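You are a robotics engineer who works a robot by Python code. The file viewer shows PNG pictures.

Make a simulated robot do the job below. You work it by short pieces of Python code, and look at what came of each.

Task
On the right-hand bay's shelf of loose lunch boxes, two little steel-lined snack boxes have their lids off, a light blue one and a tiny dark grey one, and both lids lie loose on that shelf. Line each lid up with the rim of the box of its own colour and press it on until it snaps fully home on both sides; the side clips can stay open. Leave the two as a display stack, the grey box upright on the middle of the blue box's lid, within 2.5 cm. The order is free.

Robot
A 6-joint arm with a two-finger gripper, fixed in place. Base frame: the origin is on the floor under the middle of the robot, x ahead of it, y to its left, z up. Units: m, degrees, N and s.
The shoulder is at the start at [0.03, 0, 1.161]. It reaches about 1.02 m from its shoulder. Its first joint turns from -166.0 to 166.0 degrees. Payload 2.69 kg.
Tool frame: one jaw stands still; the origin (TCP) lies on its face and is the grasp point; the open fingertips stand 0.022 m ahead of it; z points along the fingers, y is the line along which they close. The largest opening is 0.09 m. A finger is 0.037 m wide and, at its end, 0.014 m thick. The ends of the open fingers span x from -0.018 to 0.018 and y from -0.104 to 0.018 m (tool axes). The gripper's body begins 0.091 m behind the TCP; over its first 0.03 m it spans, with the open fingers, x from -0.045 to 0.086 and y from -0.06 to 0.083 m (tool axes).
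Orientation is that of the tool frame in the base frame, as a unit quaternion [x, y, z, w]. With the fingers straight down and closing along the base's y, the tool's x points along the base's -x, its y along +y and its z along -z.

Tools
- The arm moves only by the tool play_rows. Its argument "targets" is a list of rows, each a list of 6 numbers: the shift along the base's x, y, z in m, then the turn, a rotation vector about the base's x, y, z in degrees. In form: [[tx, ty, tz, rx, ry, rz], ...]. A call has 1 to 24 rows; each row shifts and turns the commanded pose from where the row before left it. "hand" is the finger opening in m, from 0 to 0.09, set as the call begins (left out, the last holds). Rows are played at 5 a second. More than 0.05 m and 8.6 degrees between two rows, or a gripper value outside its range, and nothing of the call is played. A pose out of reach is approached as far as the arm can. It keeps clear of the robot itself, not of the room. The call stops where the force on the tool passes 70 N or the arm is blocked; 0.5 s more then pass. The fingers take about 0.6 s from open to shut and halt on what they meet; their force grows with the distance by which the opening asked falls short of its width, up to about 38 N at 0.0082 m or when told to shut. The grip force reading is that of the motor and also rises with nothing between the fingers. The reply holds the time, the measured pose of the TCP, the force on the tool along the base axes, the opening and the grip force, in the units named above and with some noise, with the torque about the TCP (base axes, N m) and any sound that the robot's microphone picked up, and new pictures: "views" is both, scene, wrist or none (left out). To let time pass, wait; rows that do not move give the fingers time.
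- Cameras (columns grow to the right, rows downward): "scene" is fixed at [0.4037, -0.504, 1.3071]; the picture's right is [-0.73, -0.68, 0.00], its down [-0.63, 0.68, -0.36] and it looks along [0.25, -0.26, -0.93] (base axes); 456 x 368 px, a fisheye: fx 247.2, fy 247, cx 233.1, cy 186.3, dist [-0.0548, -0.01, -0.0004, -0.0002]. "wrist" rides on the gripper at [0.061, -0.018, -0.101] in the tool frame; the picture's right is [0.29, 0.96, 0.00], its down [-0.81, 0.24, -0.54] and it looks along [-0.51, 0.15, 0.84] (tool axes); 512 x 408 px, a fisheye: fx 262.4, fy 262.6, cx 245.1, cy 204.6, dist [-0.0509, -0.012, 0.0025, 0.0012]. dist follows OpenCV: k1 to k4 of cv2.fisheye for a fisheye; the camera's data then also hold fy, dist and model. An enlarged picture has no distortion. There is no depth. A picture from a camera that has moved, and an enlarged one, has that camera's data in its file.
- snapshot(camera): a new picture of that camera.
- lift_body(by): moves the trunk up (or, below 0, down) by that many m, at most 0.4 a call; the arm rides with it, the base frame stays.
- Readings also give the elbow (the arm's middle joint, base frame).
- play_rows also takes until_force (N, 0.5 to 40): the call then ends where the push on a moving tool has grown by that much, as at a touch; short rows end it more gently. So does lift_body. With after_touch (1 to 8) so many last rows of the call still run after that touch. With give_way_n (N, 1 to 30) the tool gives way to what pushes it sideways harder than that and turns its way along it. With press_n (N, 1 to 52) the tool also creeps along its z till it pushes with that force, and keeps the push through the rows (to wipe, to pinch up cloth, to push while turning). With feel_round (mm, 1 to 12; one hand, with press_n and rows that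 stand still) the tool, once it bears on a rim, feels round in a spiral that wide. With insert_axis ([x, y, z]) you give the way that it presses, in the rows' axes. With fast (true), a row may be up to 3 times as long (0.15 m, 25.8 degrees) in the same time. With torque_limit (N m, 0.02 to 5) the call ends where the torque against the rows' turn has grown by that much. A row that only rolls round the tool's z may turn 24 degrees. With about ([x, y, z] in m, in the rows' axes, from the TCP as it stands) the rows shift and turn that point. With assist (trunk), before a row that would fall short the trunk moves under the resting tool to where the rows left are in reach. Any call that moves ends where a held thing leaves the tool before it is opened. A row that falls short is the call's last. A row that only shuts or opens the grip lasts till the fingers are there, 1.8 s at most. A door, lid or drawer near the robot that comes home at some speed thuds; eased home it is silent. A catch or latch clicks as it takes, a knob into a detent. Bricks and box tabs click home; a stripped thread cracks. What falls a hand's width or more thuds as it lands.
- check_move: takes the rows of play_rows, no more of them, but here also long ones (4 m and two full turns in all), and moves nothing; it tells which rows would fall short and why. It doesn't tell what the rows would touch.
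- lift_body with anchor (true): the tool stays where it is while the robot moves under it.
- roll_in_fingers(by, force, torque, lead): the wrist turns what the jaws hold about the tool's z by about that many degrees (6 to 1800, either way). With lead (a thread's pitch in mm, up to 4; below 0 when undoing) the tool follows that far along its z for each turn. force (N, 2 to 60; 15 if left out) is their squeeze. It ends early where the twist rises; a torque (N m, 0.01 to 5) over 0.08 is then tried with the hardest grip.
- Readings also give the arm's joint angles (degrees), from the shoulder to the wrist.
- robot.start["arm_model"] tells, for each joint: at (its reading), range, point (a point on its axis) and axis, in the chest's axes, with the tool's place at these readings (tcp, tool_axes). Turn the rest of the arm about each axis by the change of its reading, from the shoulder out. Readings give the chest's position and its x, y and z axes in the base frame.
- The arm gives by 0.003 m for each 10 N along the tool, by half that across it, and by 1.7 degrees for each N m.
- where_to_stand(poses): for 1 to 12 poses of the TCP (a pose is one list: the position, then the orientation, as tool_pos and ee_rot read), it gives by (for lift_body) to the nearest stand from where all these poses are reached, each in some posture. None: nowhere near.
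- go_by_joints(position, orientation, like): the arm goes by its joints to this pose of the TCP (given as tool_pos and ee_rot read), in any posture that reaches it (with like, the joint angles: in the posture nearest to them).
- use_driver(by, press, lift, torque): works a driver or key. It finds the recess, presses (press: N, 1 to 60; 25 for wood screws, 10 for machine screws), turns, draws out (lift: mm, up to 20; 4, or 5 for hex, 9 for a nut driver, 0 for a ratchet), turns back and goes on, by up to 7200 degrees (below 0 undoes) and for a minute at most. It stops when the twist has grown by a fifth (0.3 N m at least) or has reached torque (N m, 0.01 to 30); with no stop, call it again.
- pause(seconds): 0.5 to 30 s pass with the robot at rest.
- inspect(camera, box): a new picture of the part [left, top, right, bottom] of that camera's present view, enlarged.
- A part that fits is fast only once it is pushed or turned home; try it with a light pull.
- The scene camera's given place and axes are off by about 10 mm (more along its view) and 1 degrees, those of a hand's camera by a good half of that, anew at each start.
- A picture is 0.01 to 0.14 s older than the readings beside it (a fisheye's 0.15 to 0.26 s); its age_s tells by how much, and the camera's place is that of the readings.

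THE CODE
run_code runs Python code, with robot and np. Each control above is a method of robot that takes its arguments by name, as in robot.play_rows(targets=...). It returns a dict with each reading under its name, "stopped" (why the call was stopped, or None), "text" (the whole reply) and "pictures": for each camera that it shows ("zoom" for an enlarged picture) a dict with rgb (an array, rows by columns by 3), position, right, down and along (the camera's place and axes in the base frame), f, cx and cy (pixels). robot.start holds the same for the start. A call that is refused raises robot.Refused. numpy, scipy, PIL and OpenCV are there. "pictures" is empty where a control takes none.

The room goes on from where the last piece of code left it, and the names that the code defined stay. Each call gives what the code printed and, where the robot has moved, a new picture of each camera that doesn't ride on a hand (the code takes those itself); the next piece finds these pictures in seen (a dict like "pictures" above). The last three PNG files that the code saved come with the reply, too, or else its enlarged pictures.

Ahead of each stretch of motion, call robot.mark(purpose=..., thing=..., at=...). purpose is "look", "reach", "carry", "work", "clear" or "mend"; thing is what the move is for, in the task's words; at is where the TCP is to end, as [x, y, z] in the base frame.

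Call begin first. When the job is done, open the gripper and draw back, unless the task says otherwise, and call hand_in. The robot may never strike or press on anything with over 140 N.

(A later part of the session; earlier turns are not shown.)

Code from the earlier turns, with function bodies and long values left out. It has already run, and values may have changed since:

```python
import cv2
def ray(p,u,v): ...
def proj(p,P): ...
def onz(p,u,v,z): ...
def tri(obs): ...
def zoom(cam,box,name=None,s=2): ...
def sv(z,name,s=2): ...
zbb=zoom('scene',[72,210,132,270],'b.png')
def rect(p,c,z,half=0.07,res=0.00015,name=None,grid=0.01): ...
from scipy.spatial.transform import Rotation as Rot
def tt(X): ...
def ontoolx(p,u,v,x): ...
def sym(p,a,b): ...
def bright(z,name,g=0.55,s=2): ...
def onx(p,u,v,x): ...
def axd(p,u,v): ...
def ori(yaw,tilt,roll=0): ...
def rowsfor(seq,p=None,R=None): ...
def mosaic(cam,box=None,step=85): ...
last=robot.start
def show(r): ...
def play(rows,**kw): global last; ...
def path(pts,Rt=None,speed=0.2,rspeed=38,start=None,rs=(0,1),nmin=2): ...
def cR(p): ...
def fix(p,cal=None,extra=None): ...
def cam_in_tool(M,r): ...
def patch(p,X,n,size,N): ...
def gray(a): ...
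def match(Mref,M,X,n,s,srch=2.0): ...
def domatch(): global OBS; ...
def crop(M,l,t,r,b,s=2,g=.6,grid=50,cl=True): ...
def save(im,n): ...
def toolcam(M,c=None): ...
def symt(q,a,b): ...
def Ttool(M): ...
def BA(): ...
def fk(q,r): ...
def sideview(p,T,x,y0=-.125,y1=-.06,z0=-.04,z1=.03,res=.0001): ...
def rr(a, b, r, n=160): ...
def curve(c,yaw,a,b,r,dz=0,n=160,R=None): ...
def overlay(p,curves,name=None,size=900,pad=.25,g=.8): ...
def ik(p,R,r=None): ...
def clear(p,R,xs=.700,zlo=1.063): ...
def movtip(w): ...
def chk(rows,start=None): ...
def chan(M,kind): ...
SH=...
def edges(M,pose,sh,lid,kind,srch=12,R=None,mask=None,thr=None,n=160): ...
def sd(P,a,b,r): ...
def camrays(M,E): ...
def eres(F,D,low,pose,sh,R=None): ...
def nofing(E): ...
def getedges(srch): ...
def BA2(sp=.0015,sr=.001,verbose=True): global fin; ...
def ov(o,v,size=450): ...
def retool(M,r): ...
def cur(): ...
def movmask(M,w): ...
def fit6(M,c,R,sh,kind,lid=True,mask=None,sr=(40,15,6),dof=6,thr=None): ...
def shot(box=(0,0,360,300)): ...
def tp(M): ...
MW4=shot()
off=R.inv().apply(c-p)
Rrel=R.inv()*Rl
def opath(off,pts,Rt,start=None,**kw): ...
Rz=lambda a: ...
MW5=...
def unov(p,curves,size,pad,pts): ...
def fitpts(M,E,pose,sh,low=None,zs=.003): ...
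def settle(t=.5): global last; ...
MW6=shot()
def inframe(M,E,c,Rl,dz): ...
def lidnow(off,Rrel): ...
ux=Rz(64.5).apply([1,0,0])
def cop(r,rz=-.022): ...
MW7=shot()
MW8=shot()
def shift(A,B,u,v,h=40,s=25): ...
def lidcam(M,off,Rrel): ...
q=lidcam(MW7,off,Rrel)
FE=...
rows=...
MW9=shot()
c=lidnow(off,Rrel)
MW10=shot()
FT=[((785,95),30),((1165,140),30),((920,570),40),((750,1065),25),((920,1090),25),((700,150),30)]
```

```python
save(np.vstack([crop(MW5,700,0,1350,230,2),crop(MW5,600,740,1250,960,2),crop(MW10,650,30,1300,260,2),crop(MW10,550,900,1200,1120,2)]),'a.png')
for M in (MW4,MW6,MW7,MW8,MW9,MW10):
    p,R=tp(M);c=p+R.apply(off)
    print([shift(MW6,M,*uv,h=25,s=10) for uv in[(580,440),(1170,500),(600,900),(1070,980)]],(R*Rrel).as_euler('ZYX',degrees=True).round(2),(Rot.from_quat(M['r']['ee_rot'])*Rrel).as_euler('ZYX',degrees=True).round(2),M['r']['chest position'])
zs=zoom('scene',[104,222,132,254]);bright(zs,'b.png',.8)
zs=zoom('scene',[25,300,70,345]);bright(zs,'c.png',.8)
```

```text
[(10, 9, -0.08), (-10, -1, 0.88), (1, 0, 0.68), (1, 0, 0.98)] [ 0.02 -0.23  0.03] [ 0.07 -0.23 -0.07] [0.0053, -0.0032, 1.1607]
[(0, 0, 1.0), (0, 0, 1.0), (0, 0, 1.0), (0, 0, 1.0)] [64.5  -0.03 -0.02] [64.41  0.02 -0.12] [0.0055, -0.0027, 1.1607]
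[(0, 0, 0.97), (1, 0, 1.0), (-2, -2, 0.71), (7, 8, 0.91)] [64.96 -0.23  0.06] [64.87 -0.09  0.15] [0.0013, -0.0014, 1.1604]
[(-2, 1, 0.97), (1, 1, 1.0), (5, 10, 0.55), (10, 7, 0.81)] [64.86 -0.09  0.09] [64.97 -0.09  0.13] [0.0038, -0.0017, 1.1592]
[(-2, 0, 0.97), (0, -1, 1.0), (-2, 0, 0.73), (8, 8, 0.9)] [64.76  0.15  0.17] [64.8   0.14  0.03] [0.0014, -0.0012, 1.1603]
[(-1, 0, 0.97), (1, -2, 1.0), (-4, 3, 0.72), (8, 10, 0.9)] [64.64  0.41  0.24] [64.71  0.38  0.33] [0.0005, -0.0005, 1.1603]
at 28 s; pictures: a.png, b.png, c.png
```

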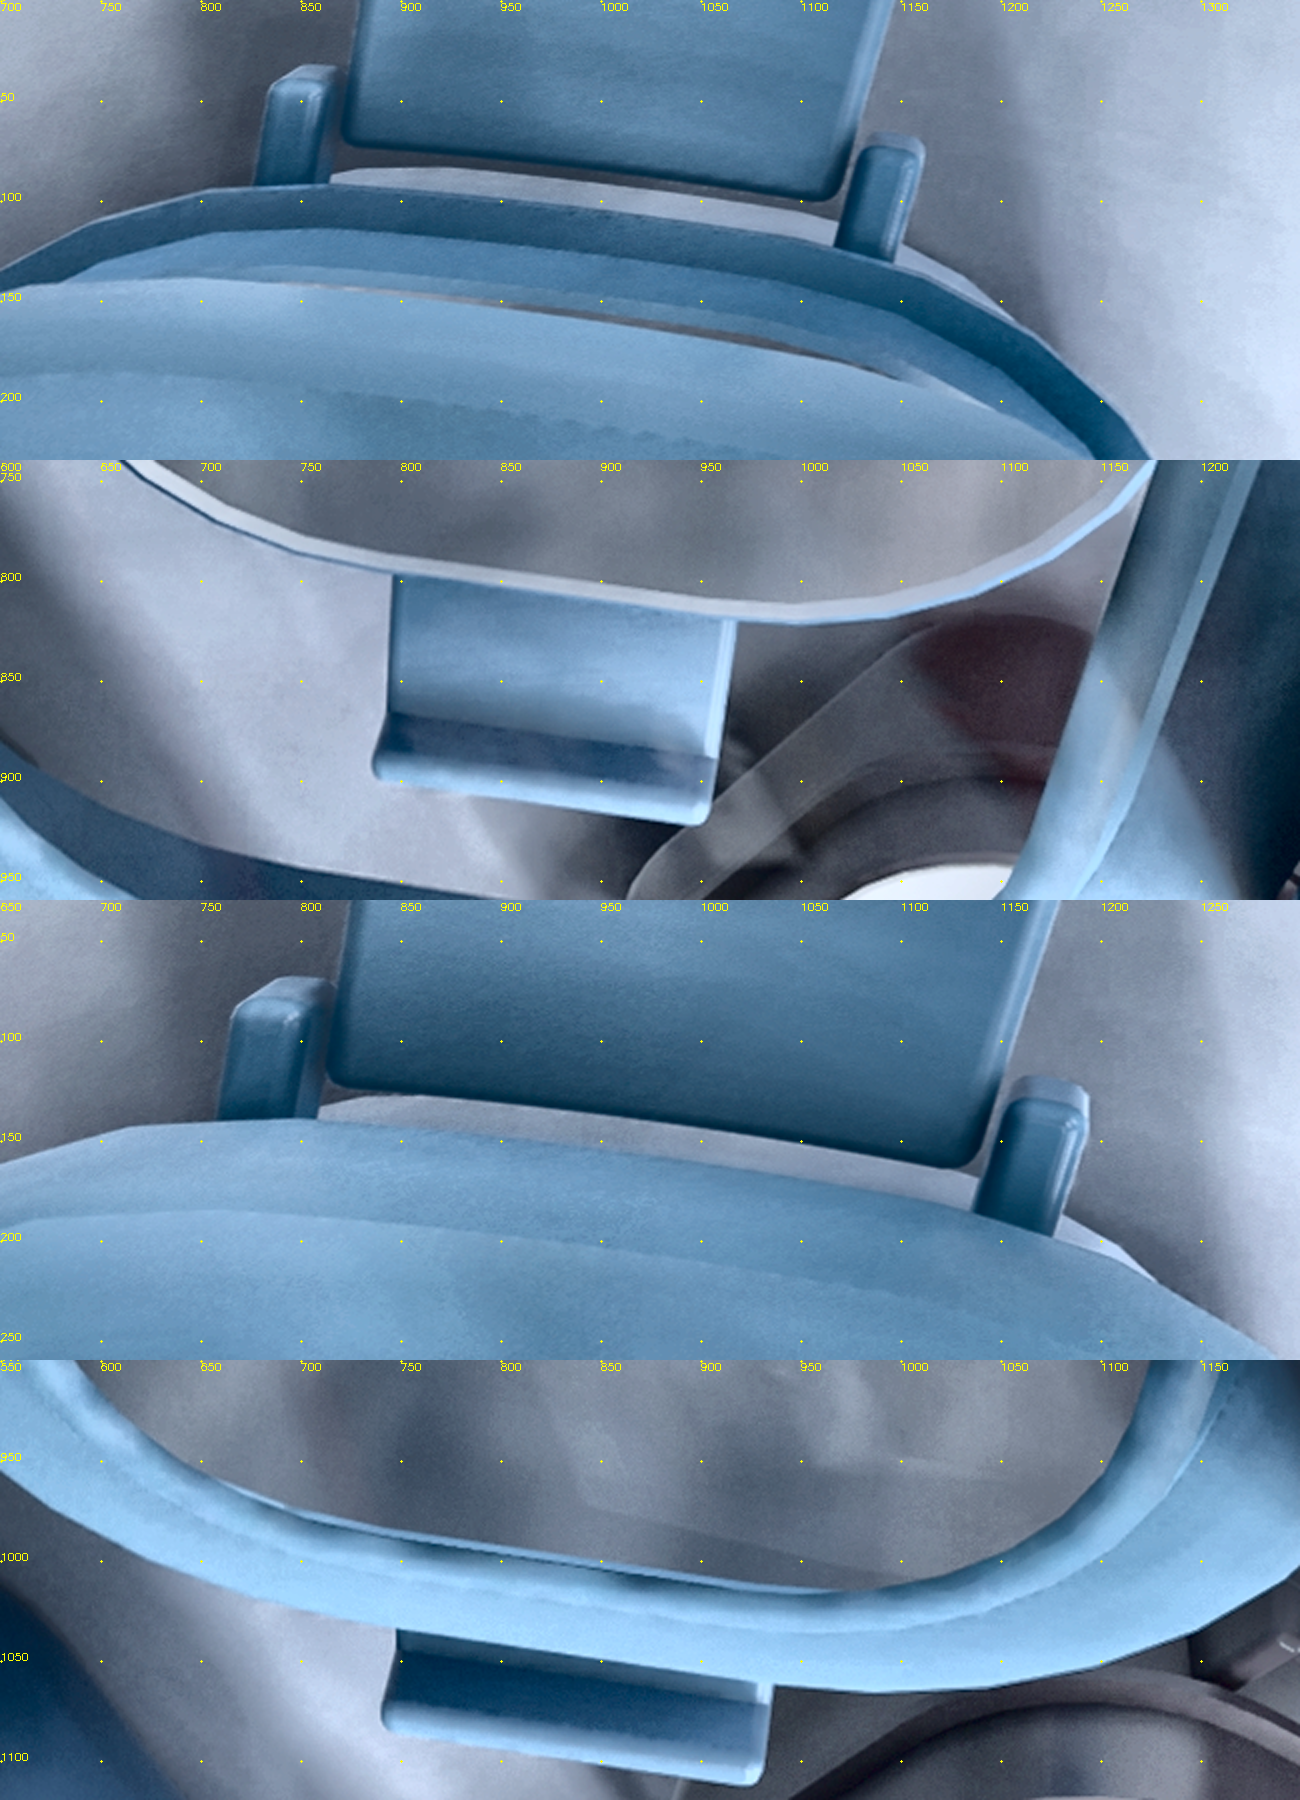

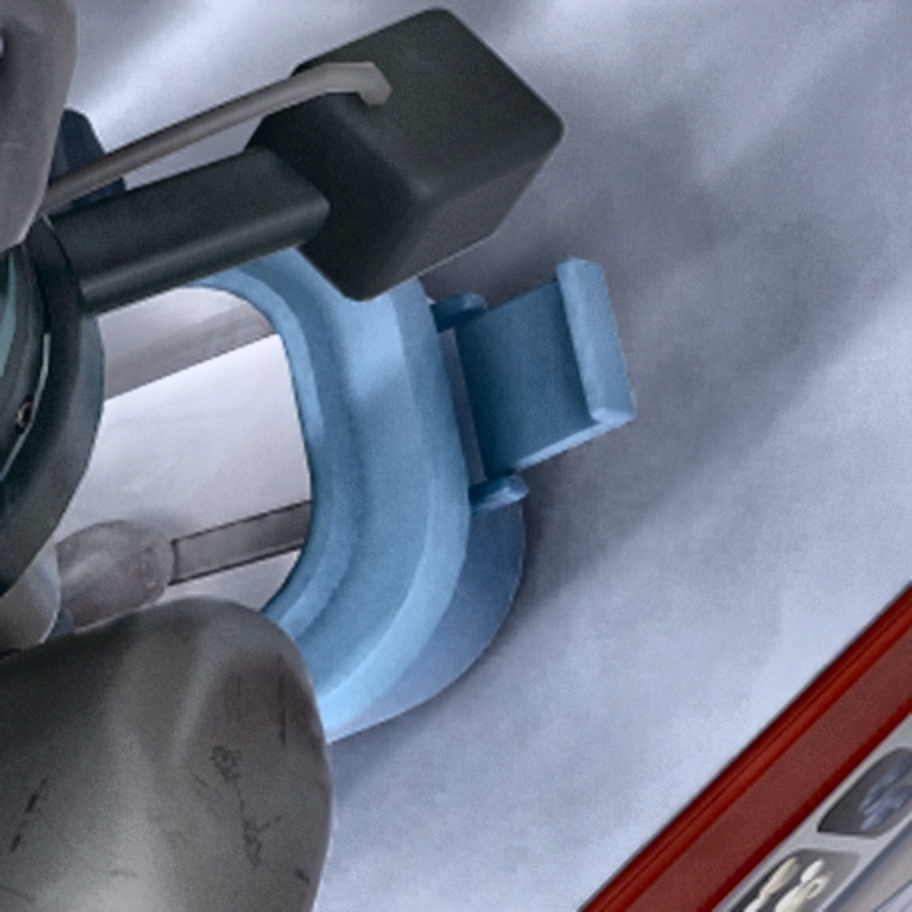

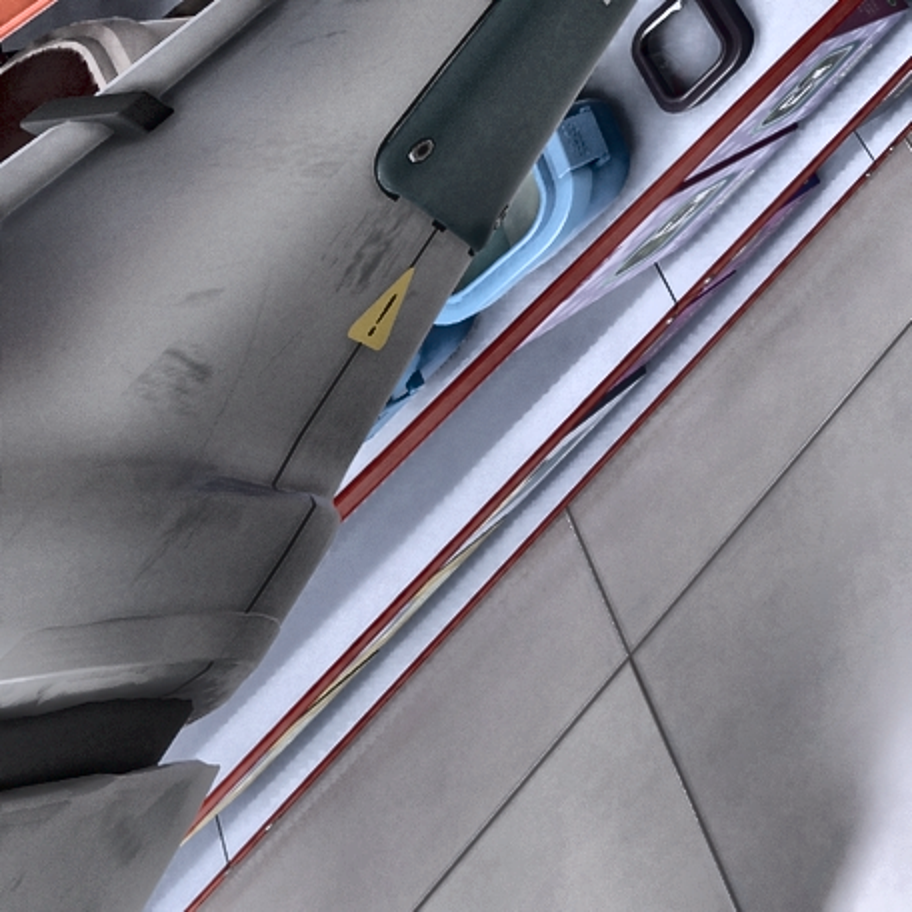

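```python
robot.mark(purpose='work',thing='light pull on the light blue lid to check its fit',at=[.651,-.309,.826])
tot=np.r_[-.00006,.00025,-.001,ux*.24]*11+np.r_[-.00014,.00027,-.001,ux*.14]*8;tot[2]=-.0175
play([-tot/6]*6+[[0]*6]*2);lidnow(off,Rrel)
if 'pop' not in last['text']:
    play([[0,0,.0012,0,0,0]]*4+[[0]*6]*3);lidnow(off,Rrel)
MW11=shot()
print([shift(MW10,MW11,*uv,h=h,s=35) for uv,h in FT])
save(np.hstack([cv2.resize(M['rgb'][0:1200,300:1500],(650,650),interpolation=cv2.INTER_AREA) for M in(MW10,MW11)]),'a.png')
zs=zoom('scene',[80,205,135,260],'b.png')
```

```text
{'stopped': None, 'clock': 29.5, 'tool_pos': [0.6511, -0.3095, 0.8211], 'ee_rot': [-0.517, 0.835, 0.149, 0.119], 'contact_force': [0.5, 1.1, 5.3], 'wrist_torque': [-0.1, 0.03, 0.02], 'width': 0.0819, 'gripper_force': 37.9, 'joint angles': [33.1, 73.7, 0.0, 52.8, 21.8, 64.9, -108.0]}
   mean force: [0.38, 1.78, 4.86] | joints allow a turn about the tool's z of: [280.0, -60.0]
held at [ 0.6844 -0.333   0.8061] [64.8  -0.01  0.06]
{'stopped': None, 'clock': 31.0, 'tool_pos': [0.6509, -0.3094, 0.8242], 'ee_rot': [-0.516, 0.835, 0.15, 0.12], 'contact_force': [-0.8, -0.6, -0.7], 'wrist_torque': [-0.01, 0.01, 0.02], 'width': 0.0819, 'gripper_force': 38.1, 'joint angles': [33.2, 73.2, 0.0, 53.5, 22.0, 64.9, -108.2]}
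   mean force: [0.02, 0.14, 0.13] | joints allow a turn about the tool's z of: [280.0, -60.0] | heard: pop
held at [ 0.6842 -0.3329  0.8091] [64.7  -0.17  0.11]
rot diff [-0.04  0.01 -0.02] pos diff [-0.0019 -0.0006 -0.0003]
[(4, -11, 0.99), (-3, -13, 0.99), (2, -20, 0.99), (-3, -10, 0.68), (-35, 17, 0.42), (4, -1, 1.0)]
at 31 s; pictures: scene, a.png, b.png
```

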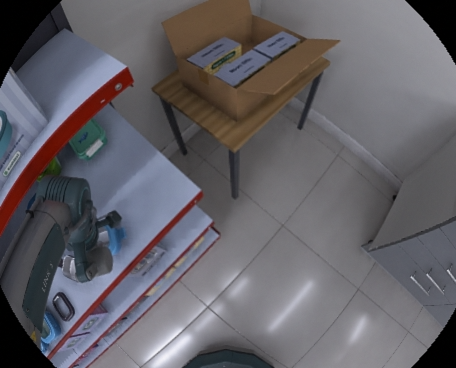

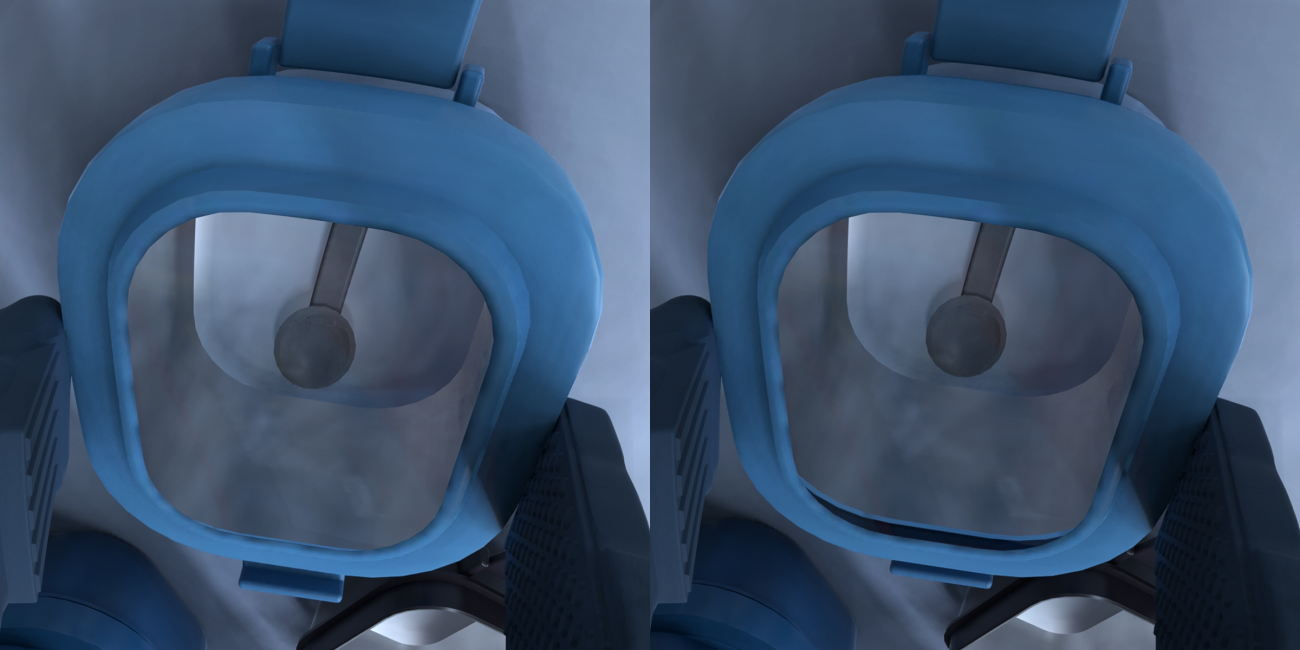

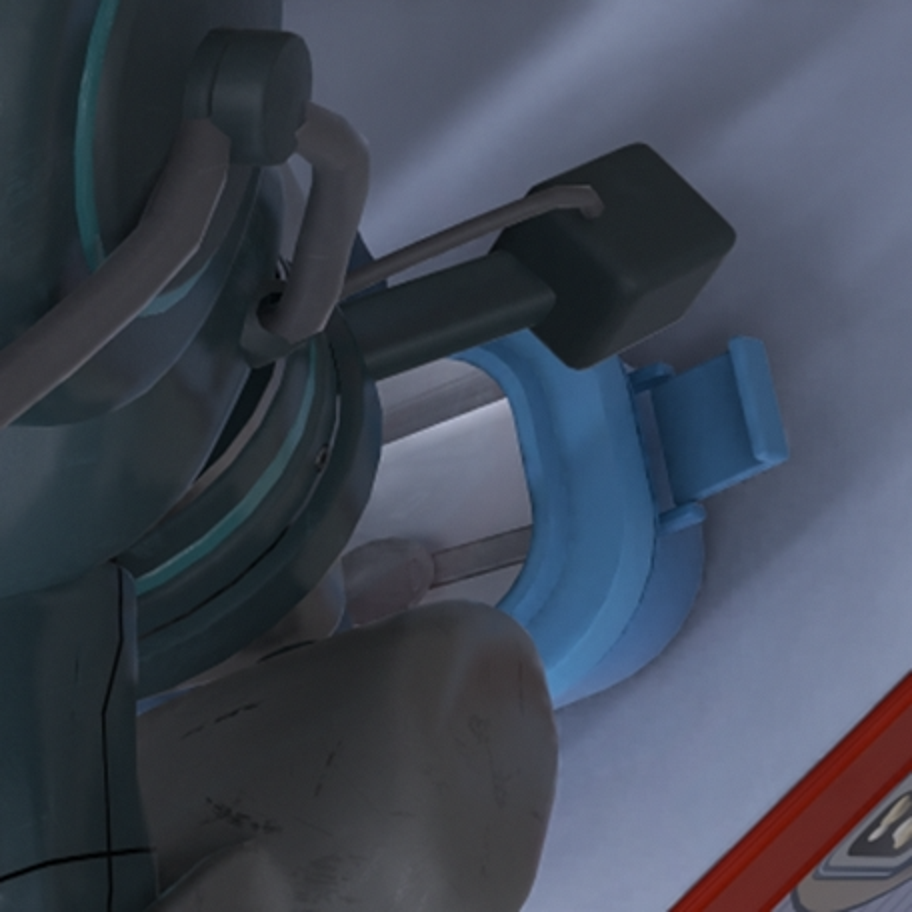

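```python
def step(row,n0=0,**kw):
    global last
    last=robot.play_rows(targets=[[float(x) for x in row]]+[[0.]*6]*n0,**kw);p,R=cur();c=p+R.apply(off);Rl=R*Rrel
    F=np.array(last.get('mean force',last['contact_force']));T=np.array(last['wrist_torque'])+np.cross(p-(c-[0,0,.005]),F)
    h=[l for l in last['text'].split('\n') if 'heard' in l]
    print(c.round(4),Rl.as_euler('ZYX',degrees=True).round(2),'F',Rl.inv().apply(F).round(1),'T',Rl.inv().apply(T).round(2),last['width'],h,last['stopped'] or '');return h
robot.mark(purpose='work',thing='press the light blue lid home, side by side',at=[.651,-.309,.820])
play([[0,0,.005,0,0,0]]*3+[[0,0,-.005,0,0,0]]*2+[[0,0,-.004,0,0,0]])
for i in range(14):
    h=step([0,0,-.0006,0,0,0])
    if h or last['contact_force'][2]>12: break
settle();MW12=shot();print([shift(MW7,MW12,*uv,h=h,s=35) for uv,h in FT])
save(np.hstack([cv2.resize(M['rgb'][0:1200,300:1500],(650,650),interpolation=cv2.INTER_AREA) for M in(MW7,MW12)]),'a.png')
```

```text
{'stopped': None, 'clock': 32.6, 'tool_pos': [0.6503, -0.3108, 0.8274], 'ee_rot': [-0.517, 0.834, 0.149, 0.125], 'contact_force': [-1.5, -0.6, 4.7], 'wrist_torque': [0.17, -0.17, 0.07], 'width': 0.0819, 'gripper_force': 38.1, 'joint angles': [33.4, 73.1, 0.0, 53.3, 22.3, 65.2, -108.6]}
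   joints allow a turn about the tool's z of: [280.0, -60.0]
[ 0.6839 -0.3341  0.8126] [64.76 -0.6  -0.31] F [-0.2  1.3  4.6] T [ 0.08 -0.23  0.11] 0.0819 [] 
[ 0.6848 -0.3344  0.8115] [64.75 -0.75 -0.28] F [-0.5  2.3  5.7] T [ 0.06 -0.3   0.09] 0.0819 [] 
[ 0.6849 -0.3344  0.8114] [64.75 -0.75 -0.28] F [-1.1  1.7  5.5] T [ 0.05 -0.28  0.08] 0.0819 [] 
[ 0.684  -0.3332  0.8075] [64.67 -0.21 -0.04] F [-0.4  0.1 -0.5] T [-0.04 -0.01  0.04] 0.0819 [] 
[ 0.684  -0.3326  0.8066] [64.68 -0.27  0.05] F [-0.1  0.   0.1] T [ 0.02 -0.03 -0.01] 0.0819 [] 
[ 0.6841 -0.3324  0.8062] [64.65 -0.3  -0.1 ] F [-0.2  0.1 -0.8] T [-0.04 -0.    0.03] 0.0819 [] 
[ 0.6846 -0.3329  0.8059] [64.69 -0.11  0.02] F [0.6 0.4 0.7] T [ 0.04  0.11 -0.04] 0.0815 ['heard: snap'] 
{'stopped': None, 'clock': 36.5, 'tool_pos': [0.6515, -0.3095, 0.8208], 'ee_rot': [-0.517, 0.835, 0.15, 0.119], 'contact_force': [-0.1, -1.0, 0.9], 'wrist_torque': [-0.1, 0.07, 0.02], 'width': 0.0815, 'gripper_force': 37.9, 'joint angles': [33.1, 73.5, 0.0, 53.2, 21.9, 64.8, -108.0]}
   mean force: [0.23, -0.11, 0.91]
rot diff [-0.06 -0.08 -0.11] pos diff [-0.0008 -0.0011 -0.0007]
[(2, 0, 0.99), (2, 1, 1.0), (1, 1, 1.0), (1, 1, 1.0), (1, 1, 1.0), (1, 0, 1.0)]
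at 37 s; pictures: scene, a.png
```

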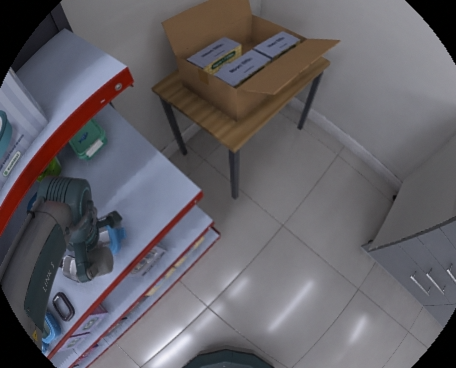

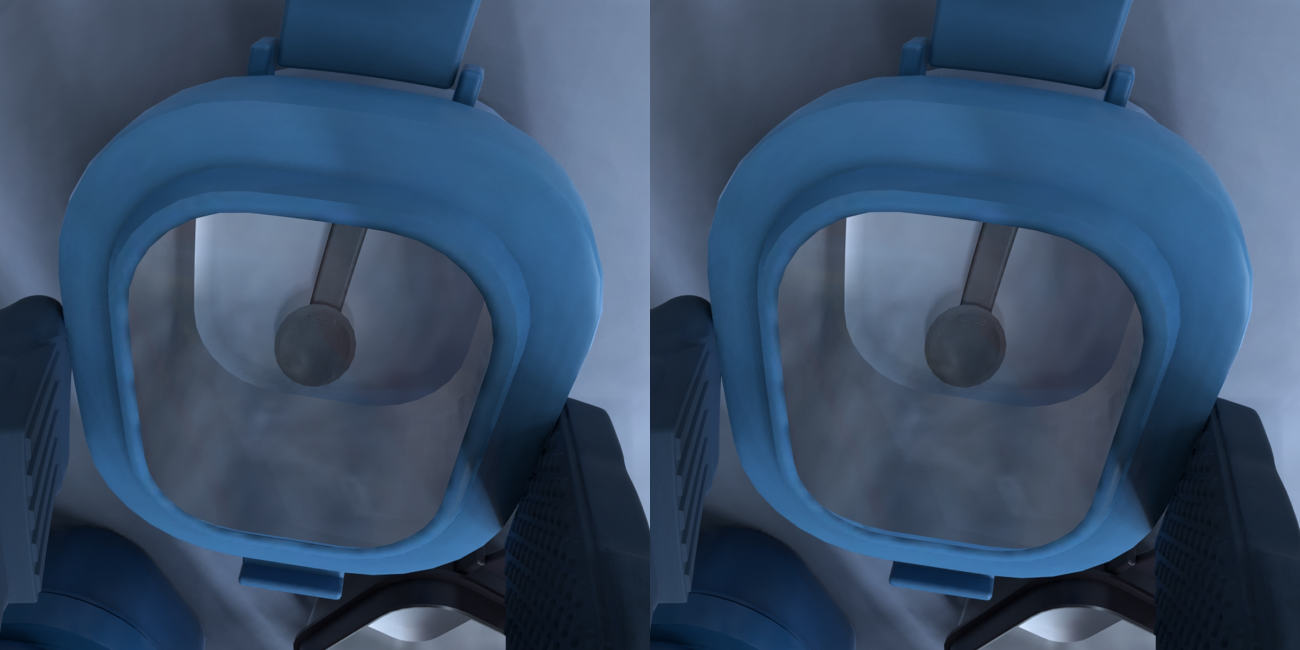

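```python
acc=np.zeros(6)
for i in range(8):
    row=np.r_[-.00012,.00027,-.001,ux*.2]*1.6;acc+=row;h=step(row)
    if h or last['contact_force'][2]>27: break
```

```text
[ 0.6848 -0.3329  0.8059] [64.77 -0.05 -0.1 ] F [ 0.  -0.8  5.4] T [0.21 0.01 0.03] 0.0815 [] 
[ 0.6848 -0.3331  0.8059] [64.58 -0.06 -0.06] F [0.  2.3 9.9] T [ 0.03  0.03 -0.02] 0.0815 [] 
[ 0.6848 -0.333   0.8058] [64.58 -0.06 -0.06] F [-2.3  3.1 12.8] T [ 0.24 -0.02  0.11] 0.0815 [] 
[ 0.685  -0.3329  0.8058] [64.71  0.14  0.05] F [-0.7  2.7 17.3] T [ 0.18 -0.01  0.03] 0.0815 [] 
[ 0.685  -0.3329  0.8058] [64.71  0.14  0.05] F [-1.4  3.4 18.7] T [ 0.23 -0.01  0.08] 0.0815 [] 
[ 0.6849 -0.333   0.8058] [64.57  0.25  0.13] F [-0.4  2.2 20. ] T [0.13 0.13 0.05] 0.0815 [] 
[ 0.685  -0.333   0.8057] [64.59  0.34  0.19] F [-0.7  1.6 23.9] T [0.03 0.09 0.02] 0.0815 [] 
[ 0.6851 -0.3329  0.8058] [64.72  0.23  0.11] F [ 0.7  0.2 28.8] T [ 0.23  0.08 -0.03] 0.0815 []
at 40 s; pictures: scene
```

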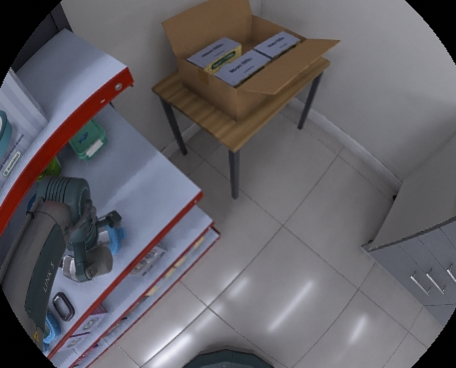

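```python
uy=Rz(64.5).apply([0,1,0]);prev=np.zeros(3);p,R=cur();arm=R.apply(off)-[0,0,.005]
for a,b in [(1.6,0),(0,1.5),(-1.1,0),(0,-1.5),(0,0)]:
    w=ux*a+uy*b;dw=w-prev;prev=w
    h=step(np.r_[np.cross(np.radians(dw),[0,0,.018])*.3,dw],1)
```

```text
[ 0.6843 -0.3329  0.8075] [64.66  0.35  0.6 ] F [ 0.9  4.2 27.1] T [-0.53  0.01 -0.01] 0.0815 [] 
[ 0.6842 -0.3327  0.8074] [64.74  1.25  0.48] F [-1.5  1.5 25.4] T [ 0.08 -0.22  0.1 ] 0.0822 [] 
[ 0.6854 -0.3331  0.8069] [64.65  0.16  0.05] F [-1.   2.2 26.2] T [ 0.38  0.13 -0.03] 0.0822 [] 
[ 0.6854 -0.3331  0.8067] [64.64 -0.76  0.17] F [-3.4  4.3 26.8] T [-0.15  0.05  0.13] 0.0822 [] 
[ 0.6856 -0.3329  0.8066] [64.63 -0.14  0.29] F [-3.2  6.2 26.8] T [-0.11 -0.17  0.15] 0.0822 []
at 43 s; pictures: scene
```

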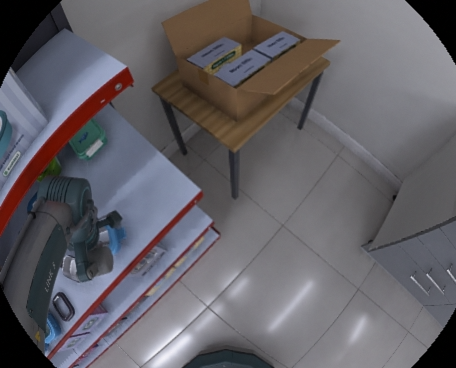

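```python
un=-acc.copy();un[2]-=.001;un[:2]+=[-.0008,0]
play([un/4]*4+[[0]*6]*2,hand=0.081);lidnow(off,Rrel)
MA=shot((100,0,280,240));log=[]
for i in range(8):
    h=step([0,0,.0006,0,0,0],3)
    M=mosaic('wrist',(100,0,280,240),88);log.append(M);print('    ',[shift(MA,M,*uv,h=hh,s=20) for uv,hh in FT])
    if h: break
save(np.hstack([cv2.resize(M['rgb'][0:1200,300:1500],(650,650),interpolation=cv2.INTER_AREA) for M in(MA,log[-1])]),'a.png')
```

```text
{'stopped': None, 'clock': 44.2, 'tool_pos': [0.6501, -0.3086, 0.8196], 'ee_rot': [-0.515, 0.836, 0.148, 0.123], 'contact_force': [-0.4, -0.6, 0.2], 'wrist_torque': [0.01, 0.0, 0.04], 'width': 0.0832, 'gripper_force': 9.5, 'joint angles': [33.2, 73.2, 0.0, 54.1, 22.2, 64.1, -108.4]}
   mean force: [0.2, -0.18, -0.52] | joints allow a turn about the tool's z of: [280.0, -60.0] | heard: pop
held at [ 0.6834 -0.3322  0.8048] [64.47 -0.32 -0.23]
rot diff [-0.01  0.13  0.21] pos diff [-0.0016 -0.0007 -0.0012]
[ 0.6833 -0.3322  0.8048] [64.47 -0.32 -0.23] F [-0.3  0.1 -0.5] T [ 0.03 -0.01  0.02] 0.0832 [] 
     [(-4, 3, 1.0), (-1, 4, 1.0), (-2, 6, 1.0), (0, 1, 0.94), (2, 2, 0.86), (0, 0, 1.0)]
[ 0.684  -0.3322  0.8067] [64.47 -0.32 -0.23] F [-0.3 -0.1 -0.1] T [0.01 0.02 0.  ] 0.0832 [] 
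     [(8, 1, 0.99), (8, 1, 1.0), (5, 0, 1.0), (4, 0, 0.99), (4, 0, 0.99), (0, 0, 1.0)]
[ 0.684  -0.3322  0.8066] [64.47 -0.32 -0.23] F [ 0.1 -0.  -0.5] T [ 0.02  0.01 -0.02] 0.0832 [] 
     [(8, 1, 0.99), (8, 1, 1.0), (5, 0, 1.0), (4, 0, 1.0), (4, 0, 1.0), (0, 0, 1.0)]
[ 0.6824 -0.3331  0.8074] [64.47 -0.32 -0.23] F [ 0.1 -0.1  0.1] T [ 0.01 -0.03 -0.02] 0.0832 [] 
     [(-3, 0, 0.99), (-6, -2, 0.99), (-3, -4, 1.0), (-3, -2, 0.97), (-4, -3, 0.91), (0, 0, 1.0)]
[ 0.6823 -0.3331  0.8073] [64.47 -0.32 -0.23] F [ 0.4 -0.  -0.1] T [ 0.01  0.   -0.  ] 0.0832 [] 
     [(6, 0, 1.0), (1, 1, 0.99), (3, -4, 1.0), (1, -1, 0.96), (1, -2, 0.88), (0, 0, 1.0)]
[ 0.6823 -0.3331  0.8072] [64.47 -0.32 -0.23] F [-0.3 -0.1 -0.1] T [-0.   -0.03  0.02] 0.0832 [] 
     [(6, 1, 1.0), (1, 1, 1.0), (2, -3, 1.0), (2, -1, 0.96), (1, -2, 0.89), (0, 0, 1.0)]
[ 0.6834 -0.3315  0.8082] [64.47 -0.32 -0.23] F [ 0.2  0.2 -0.1] T [ 0.03  0.   -0.01] 0.0832 [] 
     [(6, -6, 0.99), (-2, -7, 0.99), (2, -12, 1.0), (-1, -2, 0.8), (-20, 9, 0.83), (3, -1, 1.0)]
[ 0.6839 -0.3319  0.8086] [64.47 -0.32 -0.23] F [-0.1  0.1 -0.1] T [-0.    0.01  0.02] 0.0832 [] 
     [(6, -6, 0.99), (-2, -7, 0.99), (2, -12, 1.0), (-1, -2, 0.8), (-20, 9, 0.83), (3, -1, 1.0)]
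at 52 s; pictures: scene, a.png
```

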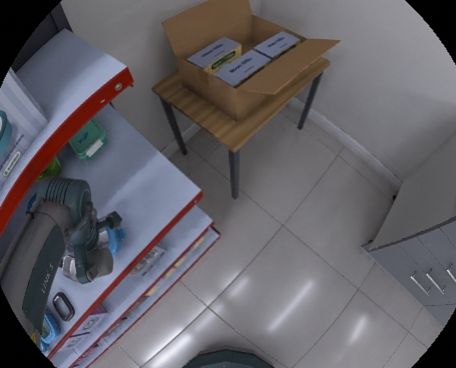

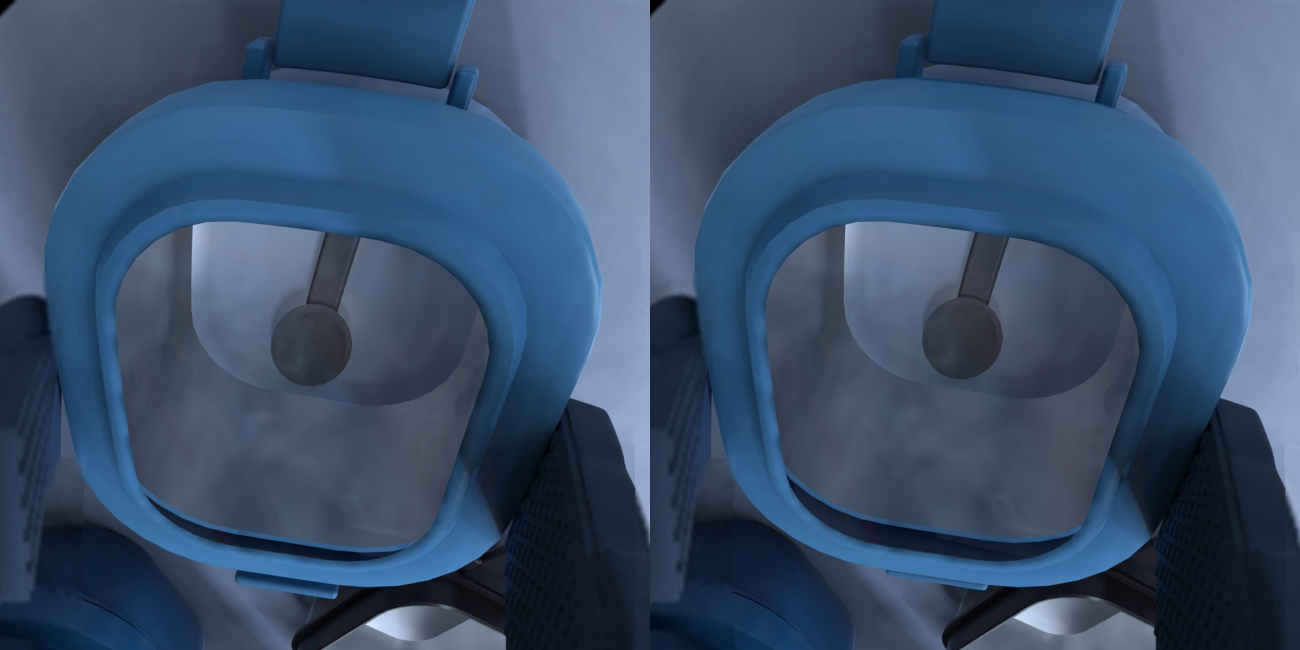

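```python
MW13=shot();p,R=tp(MW13)
def topmask(E): return movmask(MW13,.083)(E)&~((E[:,1]<260)&(E[:,0]>650)&(E[:,0]<1300))&~((E[:,1]>850)&(E[:,0]<950))
c,Rl=fit6(MW13,p+R.apply(off)+[0,0,.003],R*Rrel,SH['bl'],'blue',mask=topmask,sr=(25,10,6))
cs=[curve(c,0,*SH['bl'][:3],R=Rl)[0],curve(c,0,*SH['bl'][:3],R=Rl,dz=-.01)[0]];overlay(fix(MW13),cs,'a.png',size=900,pad=.08)
off2=R.inv().apply(c-p);Rrel2=R.inv()*Rl
zs=zoom('scene',[72,210,132,270]);print('box shift px',shift(zbb,zs,400,160,h=25,s=15))
```

```text
rot diff [-0.02  0.04  0.11] pos diff [-0.0014  0.0014 -0.0009]
fit n 89 res 0.18 [ 0.6843 -0.3325  0.8118] ypr [64.48 -1.15 -0.82]
box shift px (1, 1, -0.09)
at 52 s; pictures: a.png
```

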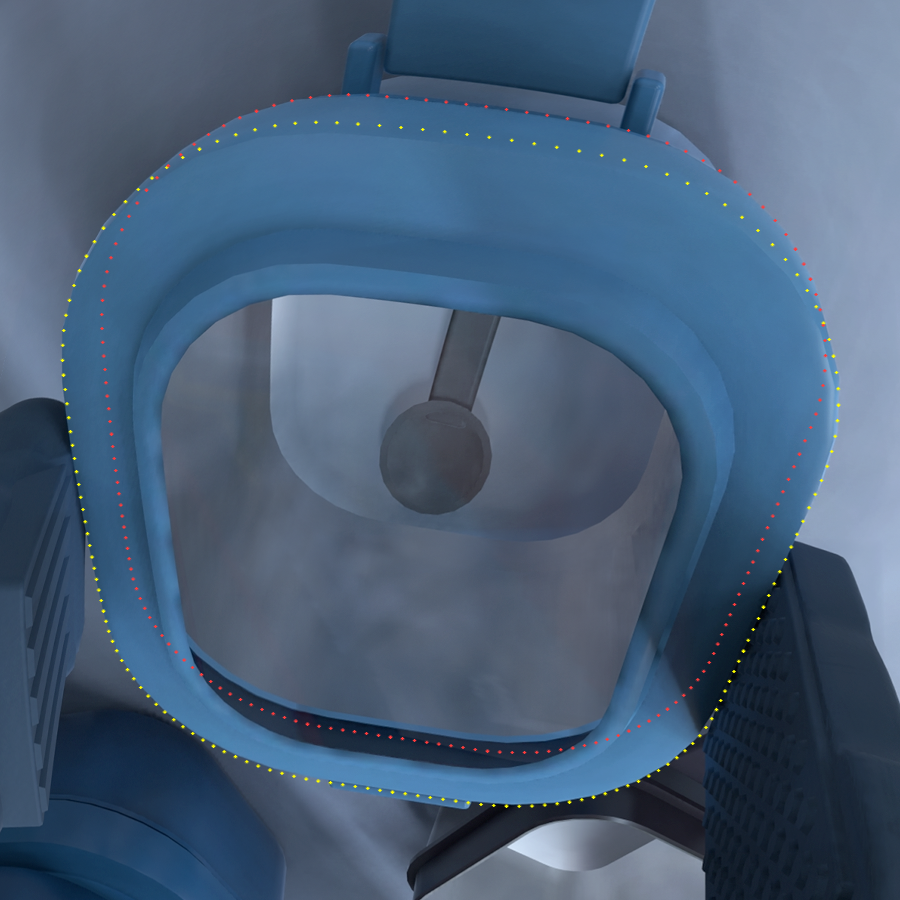

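```python
off,Rrel=off2,Rrel2
rows,tr=opath(off,[[.6843,-.3327,.8078]],Rz(64.6)*Rot.from_euler('x',-.2,degrees=True)*Rrel.inv(),start=(p,R),speed=.02)
play(rows);lidnow(off,Rrel)
play([[0]*6,np.r_[uy*.003,0,0,0],[0]*6,[0]*6],hand=0.09)
MW14=shot();p,R=tp(MW14)
save(np.hstack([cv2.resize(M['rgb'][0:1200,300:1500],(650,650),interpolation=cv2.INTER_AREA) for M in(MW12,MW14)]),'a.png')
zs=zoom('scene',[80,205,135,260],'b.png')
```

```text
{'stopped': None, 'clock': 52.5, 'tool_pos': [0.6496, -0.3104, 0.8192], 'ee_rot': [-0.515, 0.837, 0.147, 0.111], 'contact_force': [-1.2, 0.7, -1.5], 'wrist_torque': [0.04, 0.01, -0.03], 'width': 0.0832, 'gripper_force': 9.6, 'joint angles': [32.9, 73.4, 0.0, 53.4, 20.9, 64.6, -107.1]}
   joints allow a turn about the tool's z of: [280.0, -60.0]
held at [ 0.6831 -0.3347  0.8073] [64.49  0.03 -0.21]
{'stopped': None, 'clock': 53.7, 'tool_pos': [0.6478, -0.3086, 0.8207], 'ee_rot': [-0.516, 0.837, 0.146, 0.109], 'contact_force': [-0.6, -0.7, -0.6], 'wrist_torque': [-0.02, 0.0, -0.01], 'width': 0.0902, 'gripper_force': 0.1, 'joint angles': [32.9, 73.0, 0.0, 54.1, 20.7, 64.5, -107.1]}
   mean force: [0.32, -0.05, 0.14] | joints allow a turn about the tool's z of: [280.0, -60.0]
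rot diff [0.1  0.12 0.01] pos diff [-0.0001 -0.0005 -0.0009]
at 54 s; pictures: scene, a.png, b.png
```

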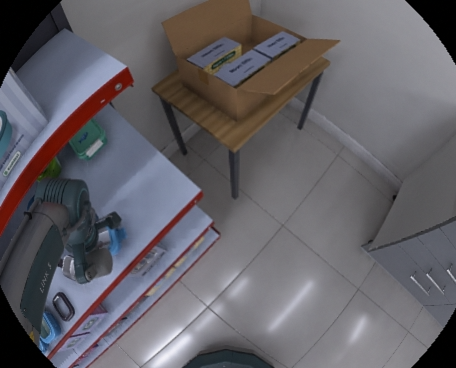

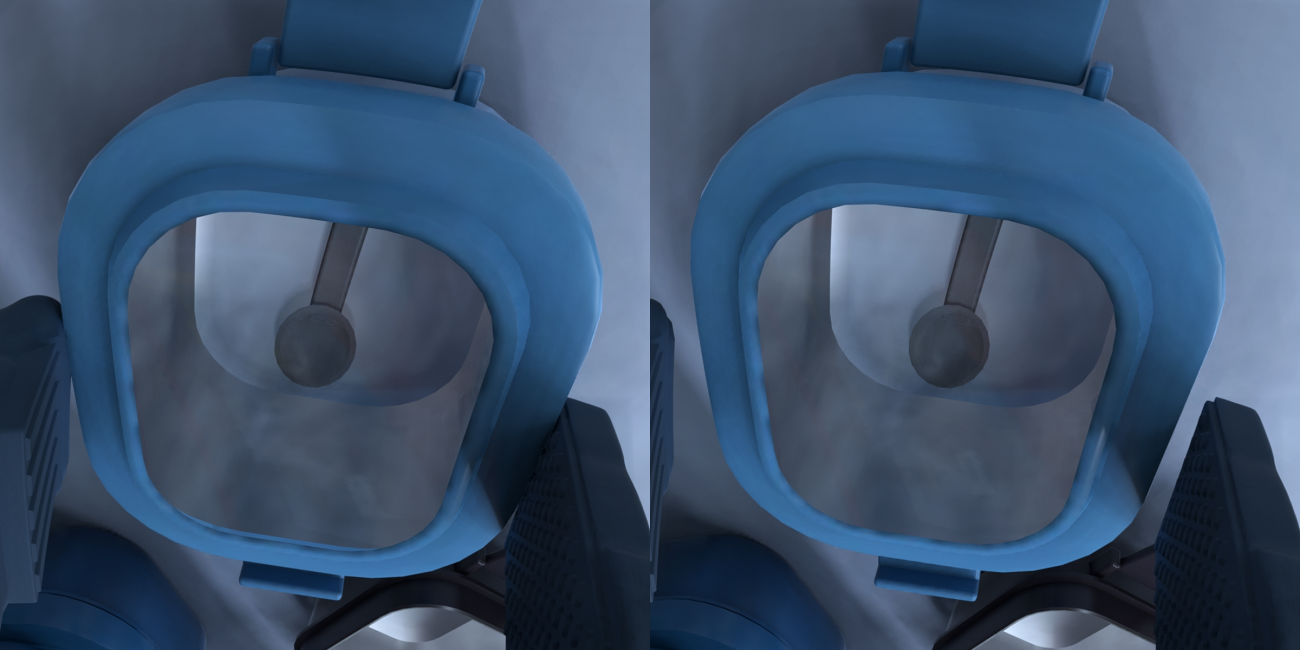

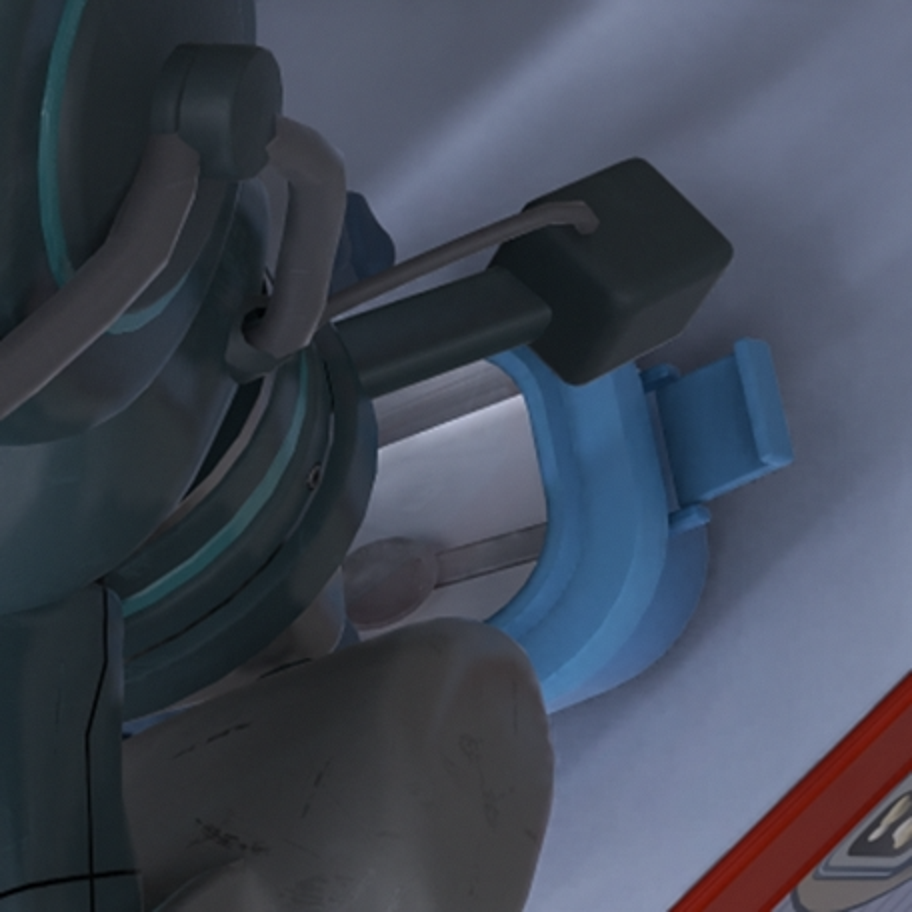

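```python
def topmask(E): return movmask(MW14,.09)(E)&~((E[:,1]<260)&(E[:,0]>700)&(E[:,0]<1250))&~((E[:,1]>850)&(E[:,0]<950))
cbl,Rbl=fit6(MW14,[.684,-.3335,.806],Rz(64.5),SH['bl'],'blue',mask=topmask,sr=(25,10,6),dof=4)
tipo=np.array([.014,.004,.021]);Rp=ori(0,15,0);t0=p+R.apply(tipo);print(t0)
rows,tr=opath(tipo,[t0+[0,0,.04],t0+[0,0,.045],cbl+[-.01,.005,.035],cbl+[0,0,.012]],Rp,start=(p,R),speed=.12,rspeed=41,rs=(.27,1))
print(tr.round(3),np.abs(rows).max(0))
if chk(rows)>.01:
    robot.mark(purpose='work',thing='press the middle of the light blue lid home',at=[float(x) for x in cbl+[0,0,.005]-Rp.apply(tipo)])
    play(rows+[[0]*6]);off,Rrel=tipo,Rp.inv();lidnow(off,Rrel)
    sv(robot.snapshot(camera='wrist')['pictures']['wrist'],'a.png');zs=zoom('scene',[72,205,135,268],'b.png')
```

```text
fit n 151 res 0.47 [ 0.6845 -0.3341  0.8048] ypr [64.26  0.    0.  ]
[ 0.63862533 -0.31101127  0.79697214]
[[ 0.639 -0.311  0.798]
 [ 0.639 -0.311  0.8  ]
 [ 0.639 -0.311  0.804]
 [ 0.639 -0.311  0.81 ]
 [ 0.639 -0.311  0.816]
 [ 0.64  -0.312  0.823]
 [ 0.642 -0.313  0.83 ]
 [ 0.647 -0.315  0.835]
 [ 0.654 -0.319  0.836]
 [ 0.661 -0.322  0.835]
 [ 0.667 -0.326  0.833]
 [ 0.673 -0.328  0.83 ]
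 [ 0.677 -0.331  0.827]
 [ 0.681 -0.332  0.823]
 [ 0.683 -0.333  0.82 ]
 [ 0.684 -0.334  0.818]
 [ 0.684 -0.334  0.817]] [0.00691429 0.00429983 0.0069515  1.14931073 0.02276431 7.74855338]
clear [0.014, 0.0133, 0.0123, 0.0114, 0.0107, 0.0118, 0.0197, 0.0244, 0.0265, 0.0272, 0.0268, 0.0258, 0.0243, 0.0228, 0.0216, 0.0209, 0.0206] every row is in reach
{'stopped': None, 'clock': 57.5, 'tool_pos': [0.6921, -0.3378, 0.8404], 'ee_rot': [-0.001, 0.992, 0.002, 0.128], 'contact_force': [0.2, 0.7, 0.0], 'wrist_torque': [0.01, 0.02, -0.03], 'width': 0.0902, 'gripper_force': 0.2, 'joint angles': [29.4, 64.5, 0.0, 68.0, 13.0, 35.0, -39.3]}
   joints allow a turn about the tool's z of: [210.0, -130.0]
held at [ 0.6839 -0.3337  0.8165] [0.14 0.29 0.21]
at 58 s; pictures: scene, a.png, b.png
```

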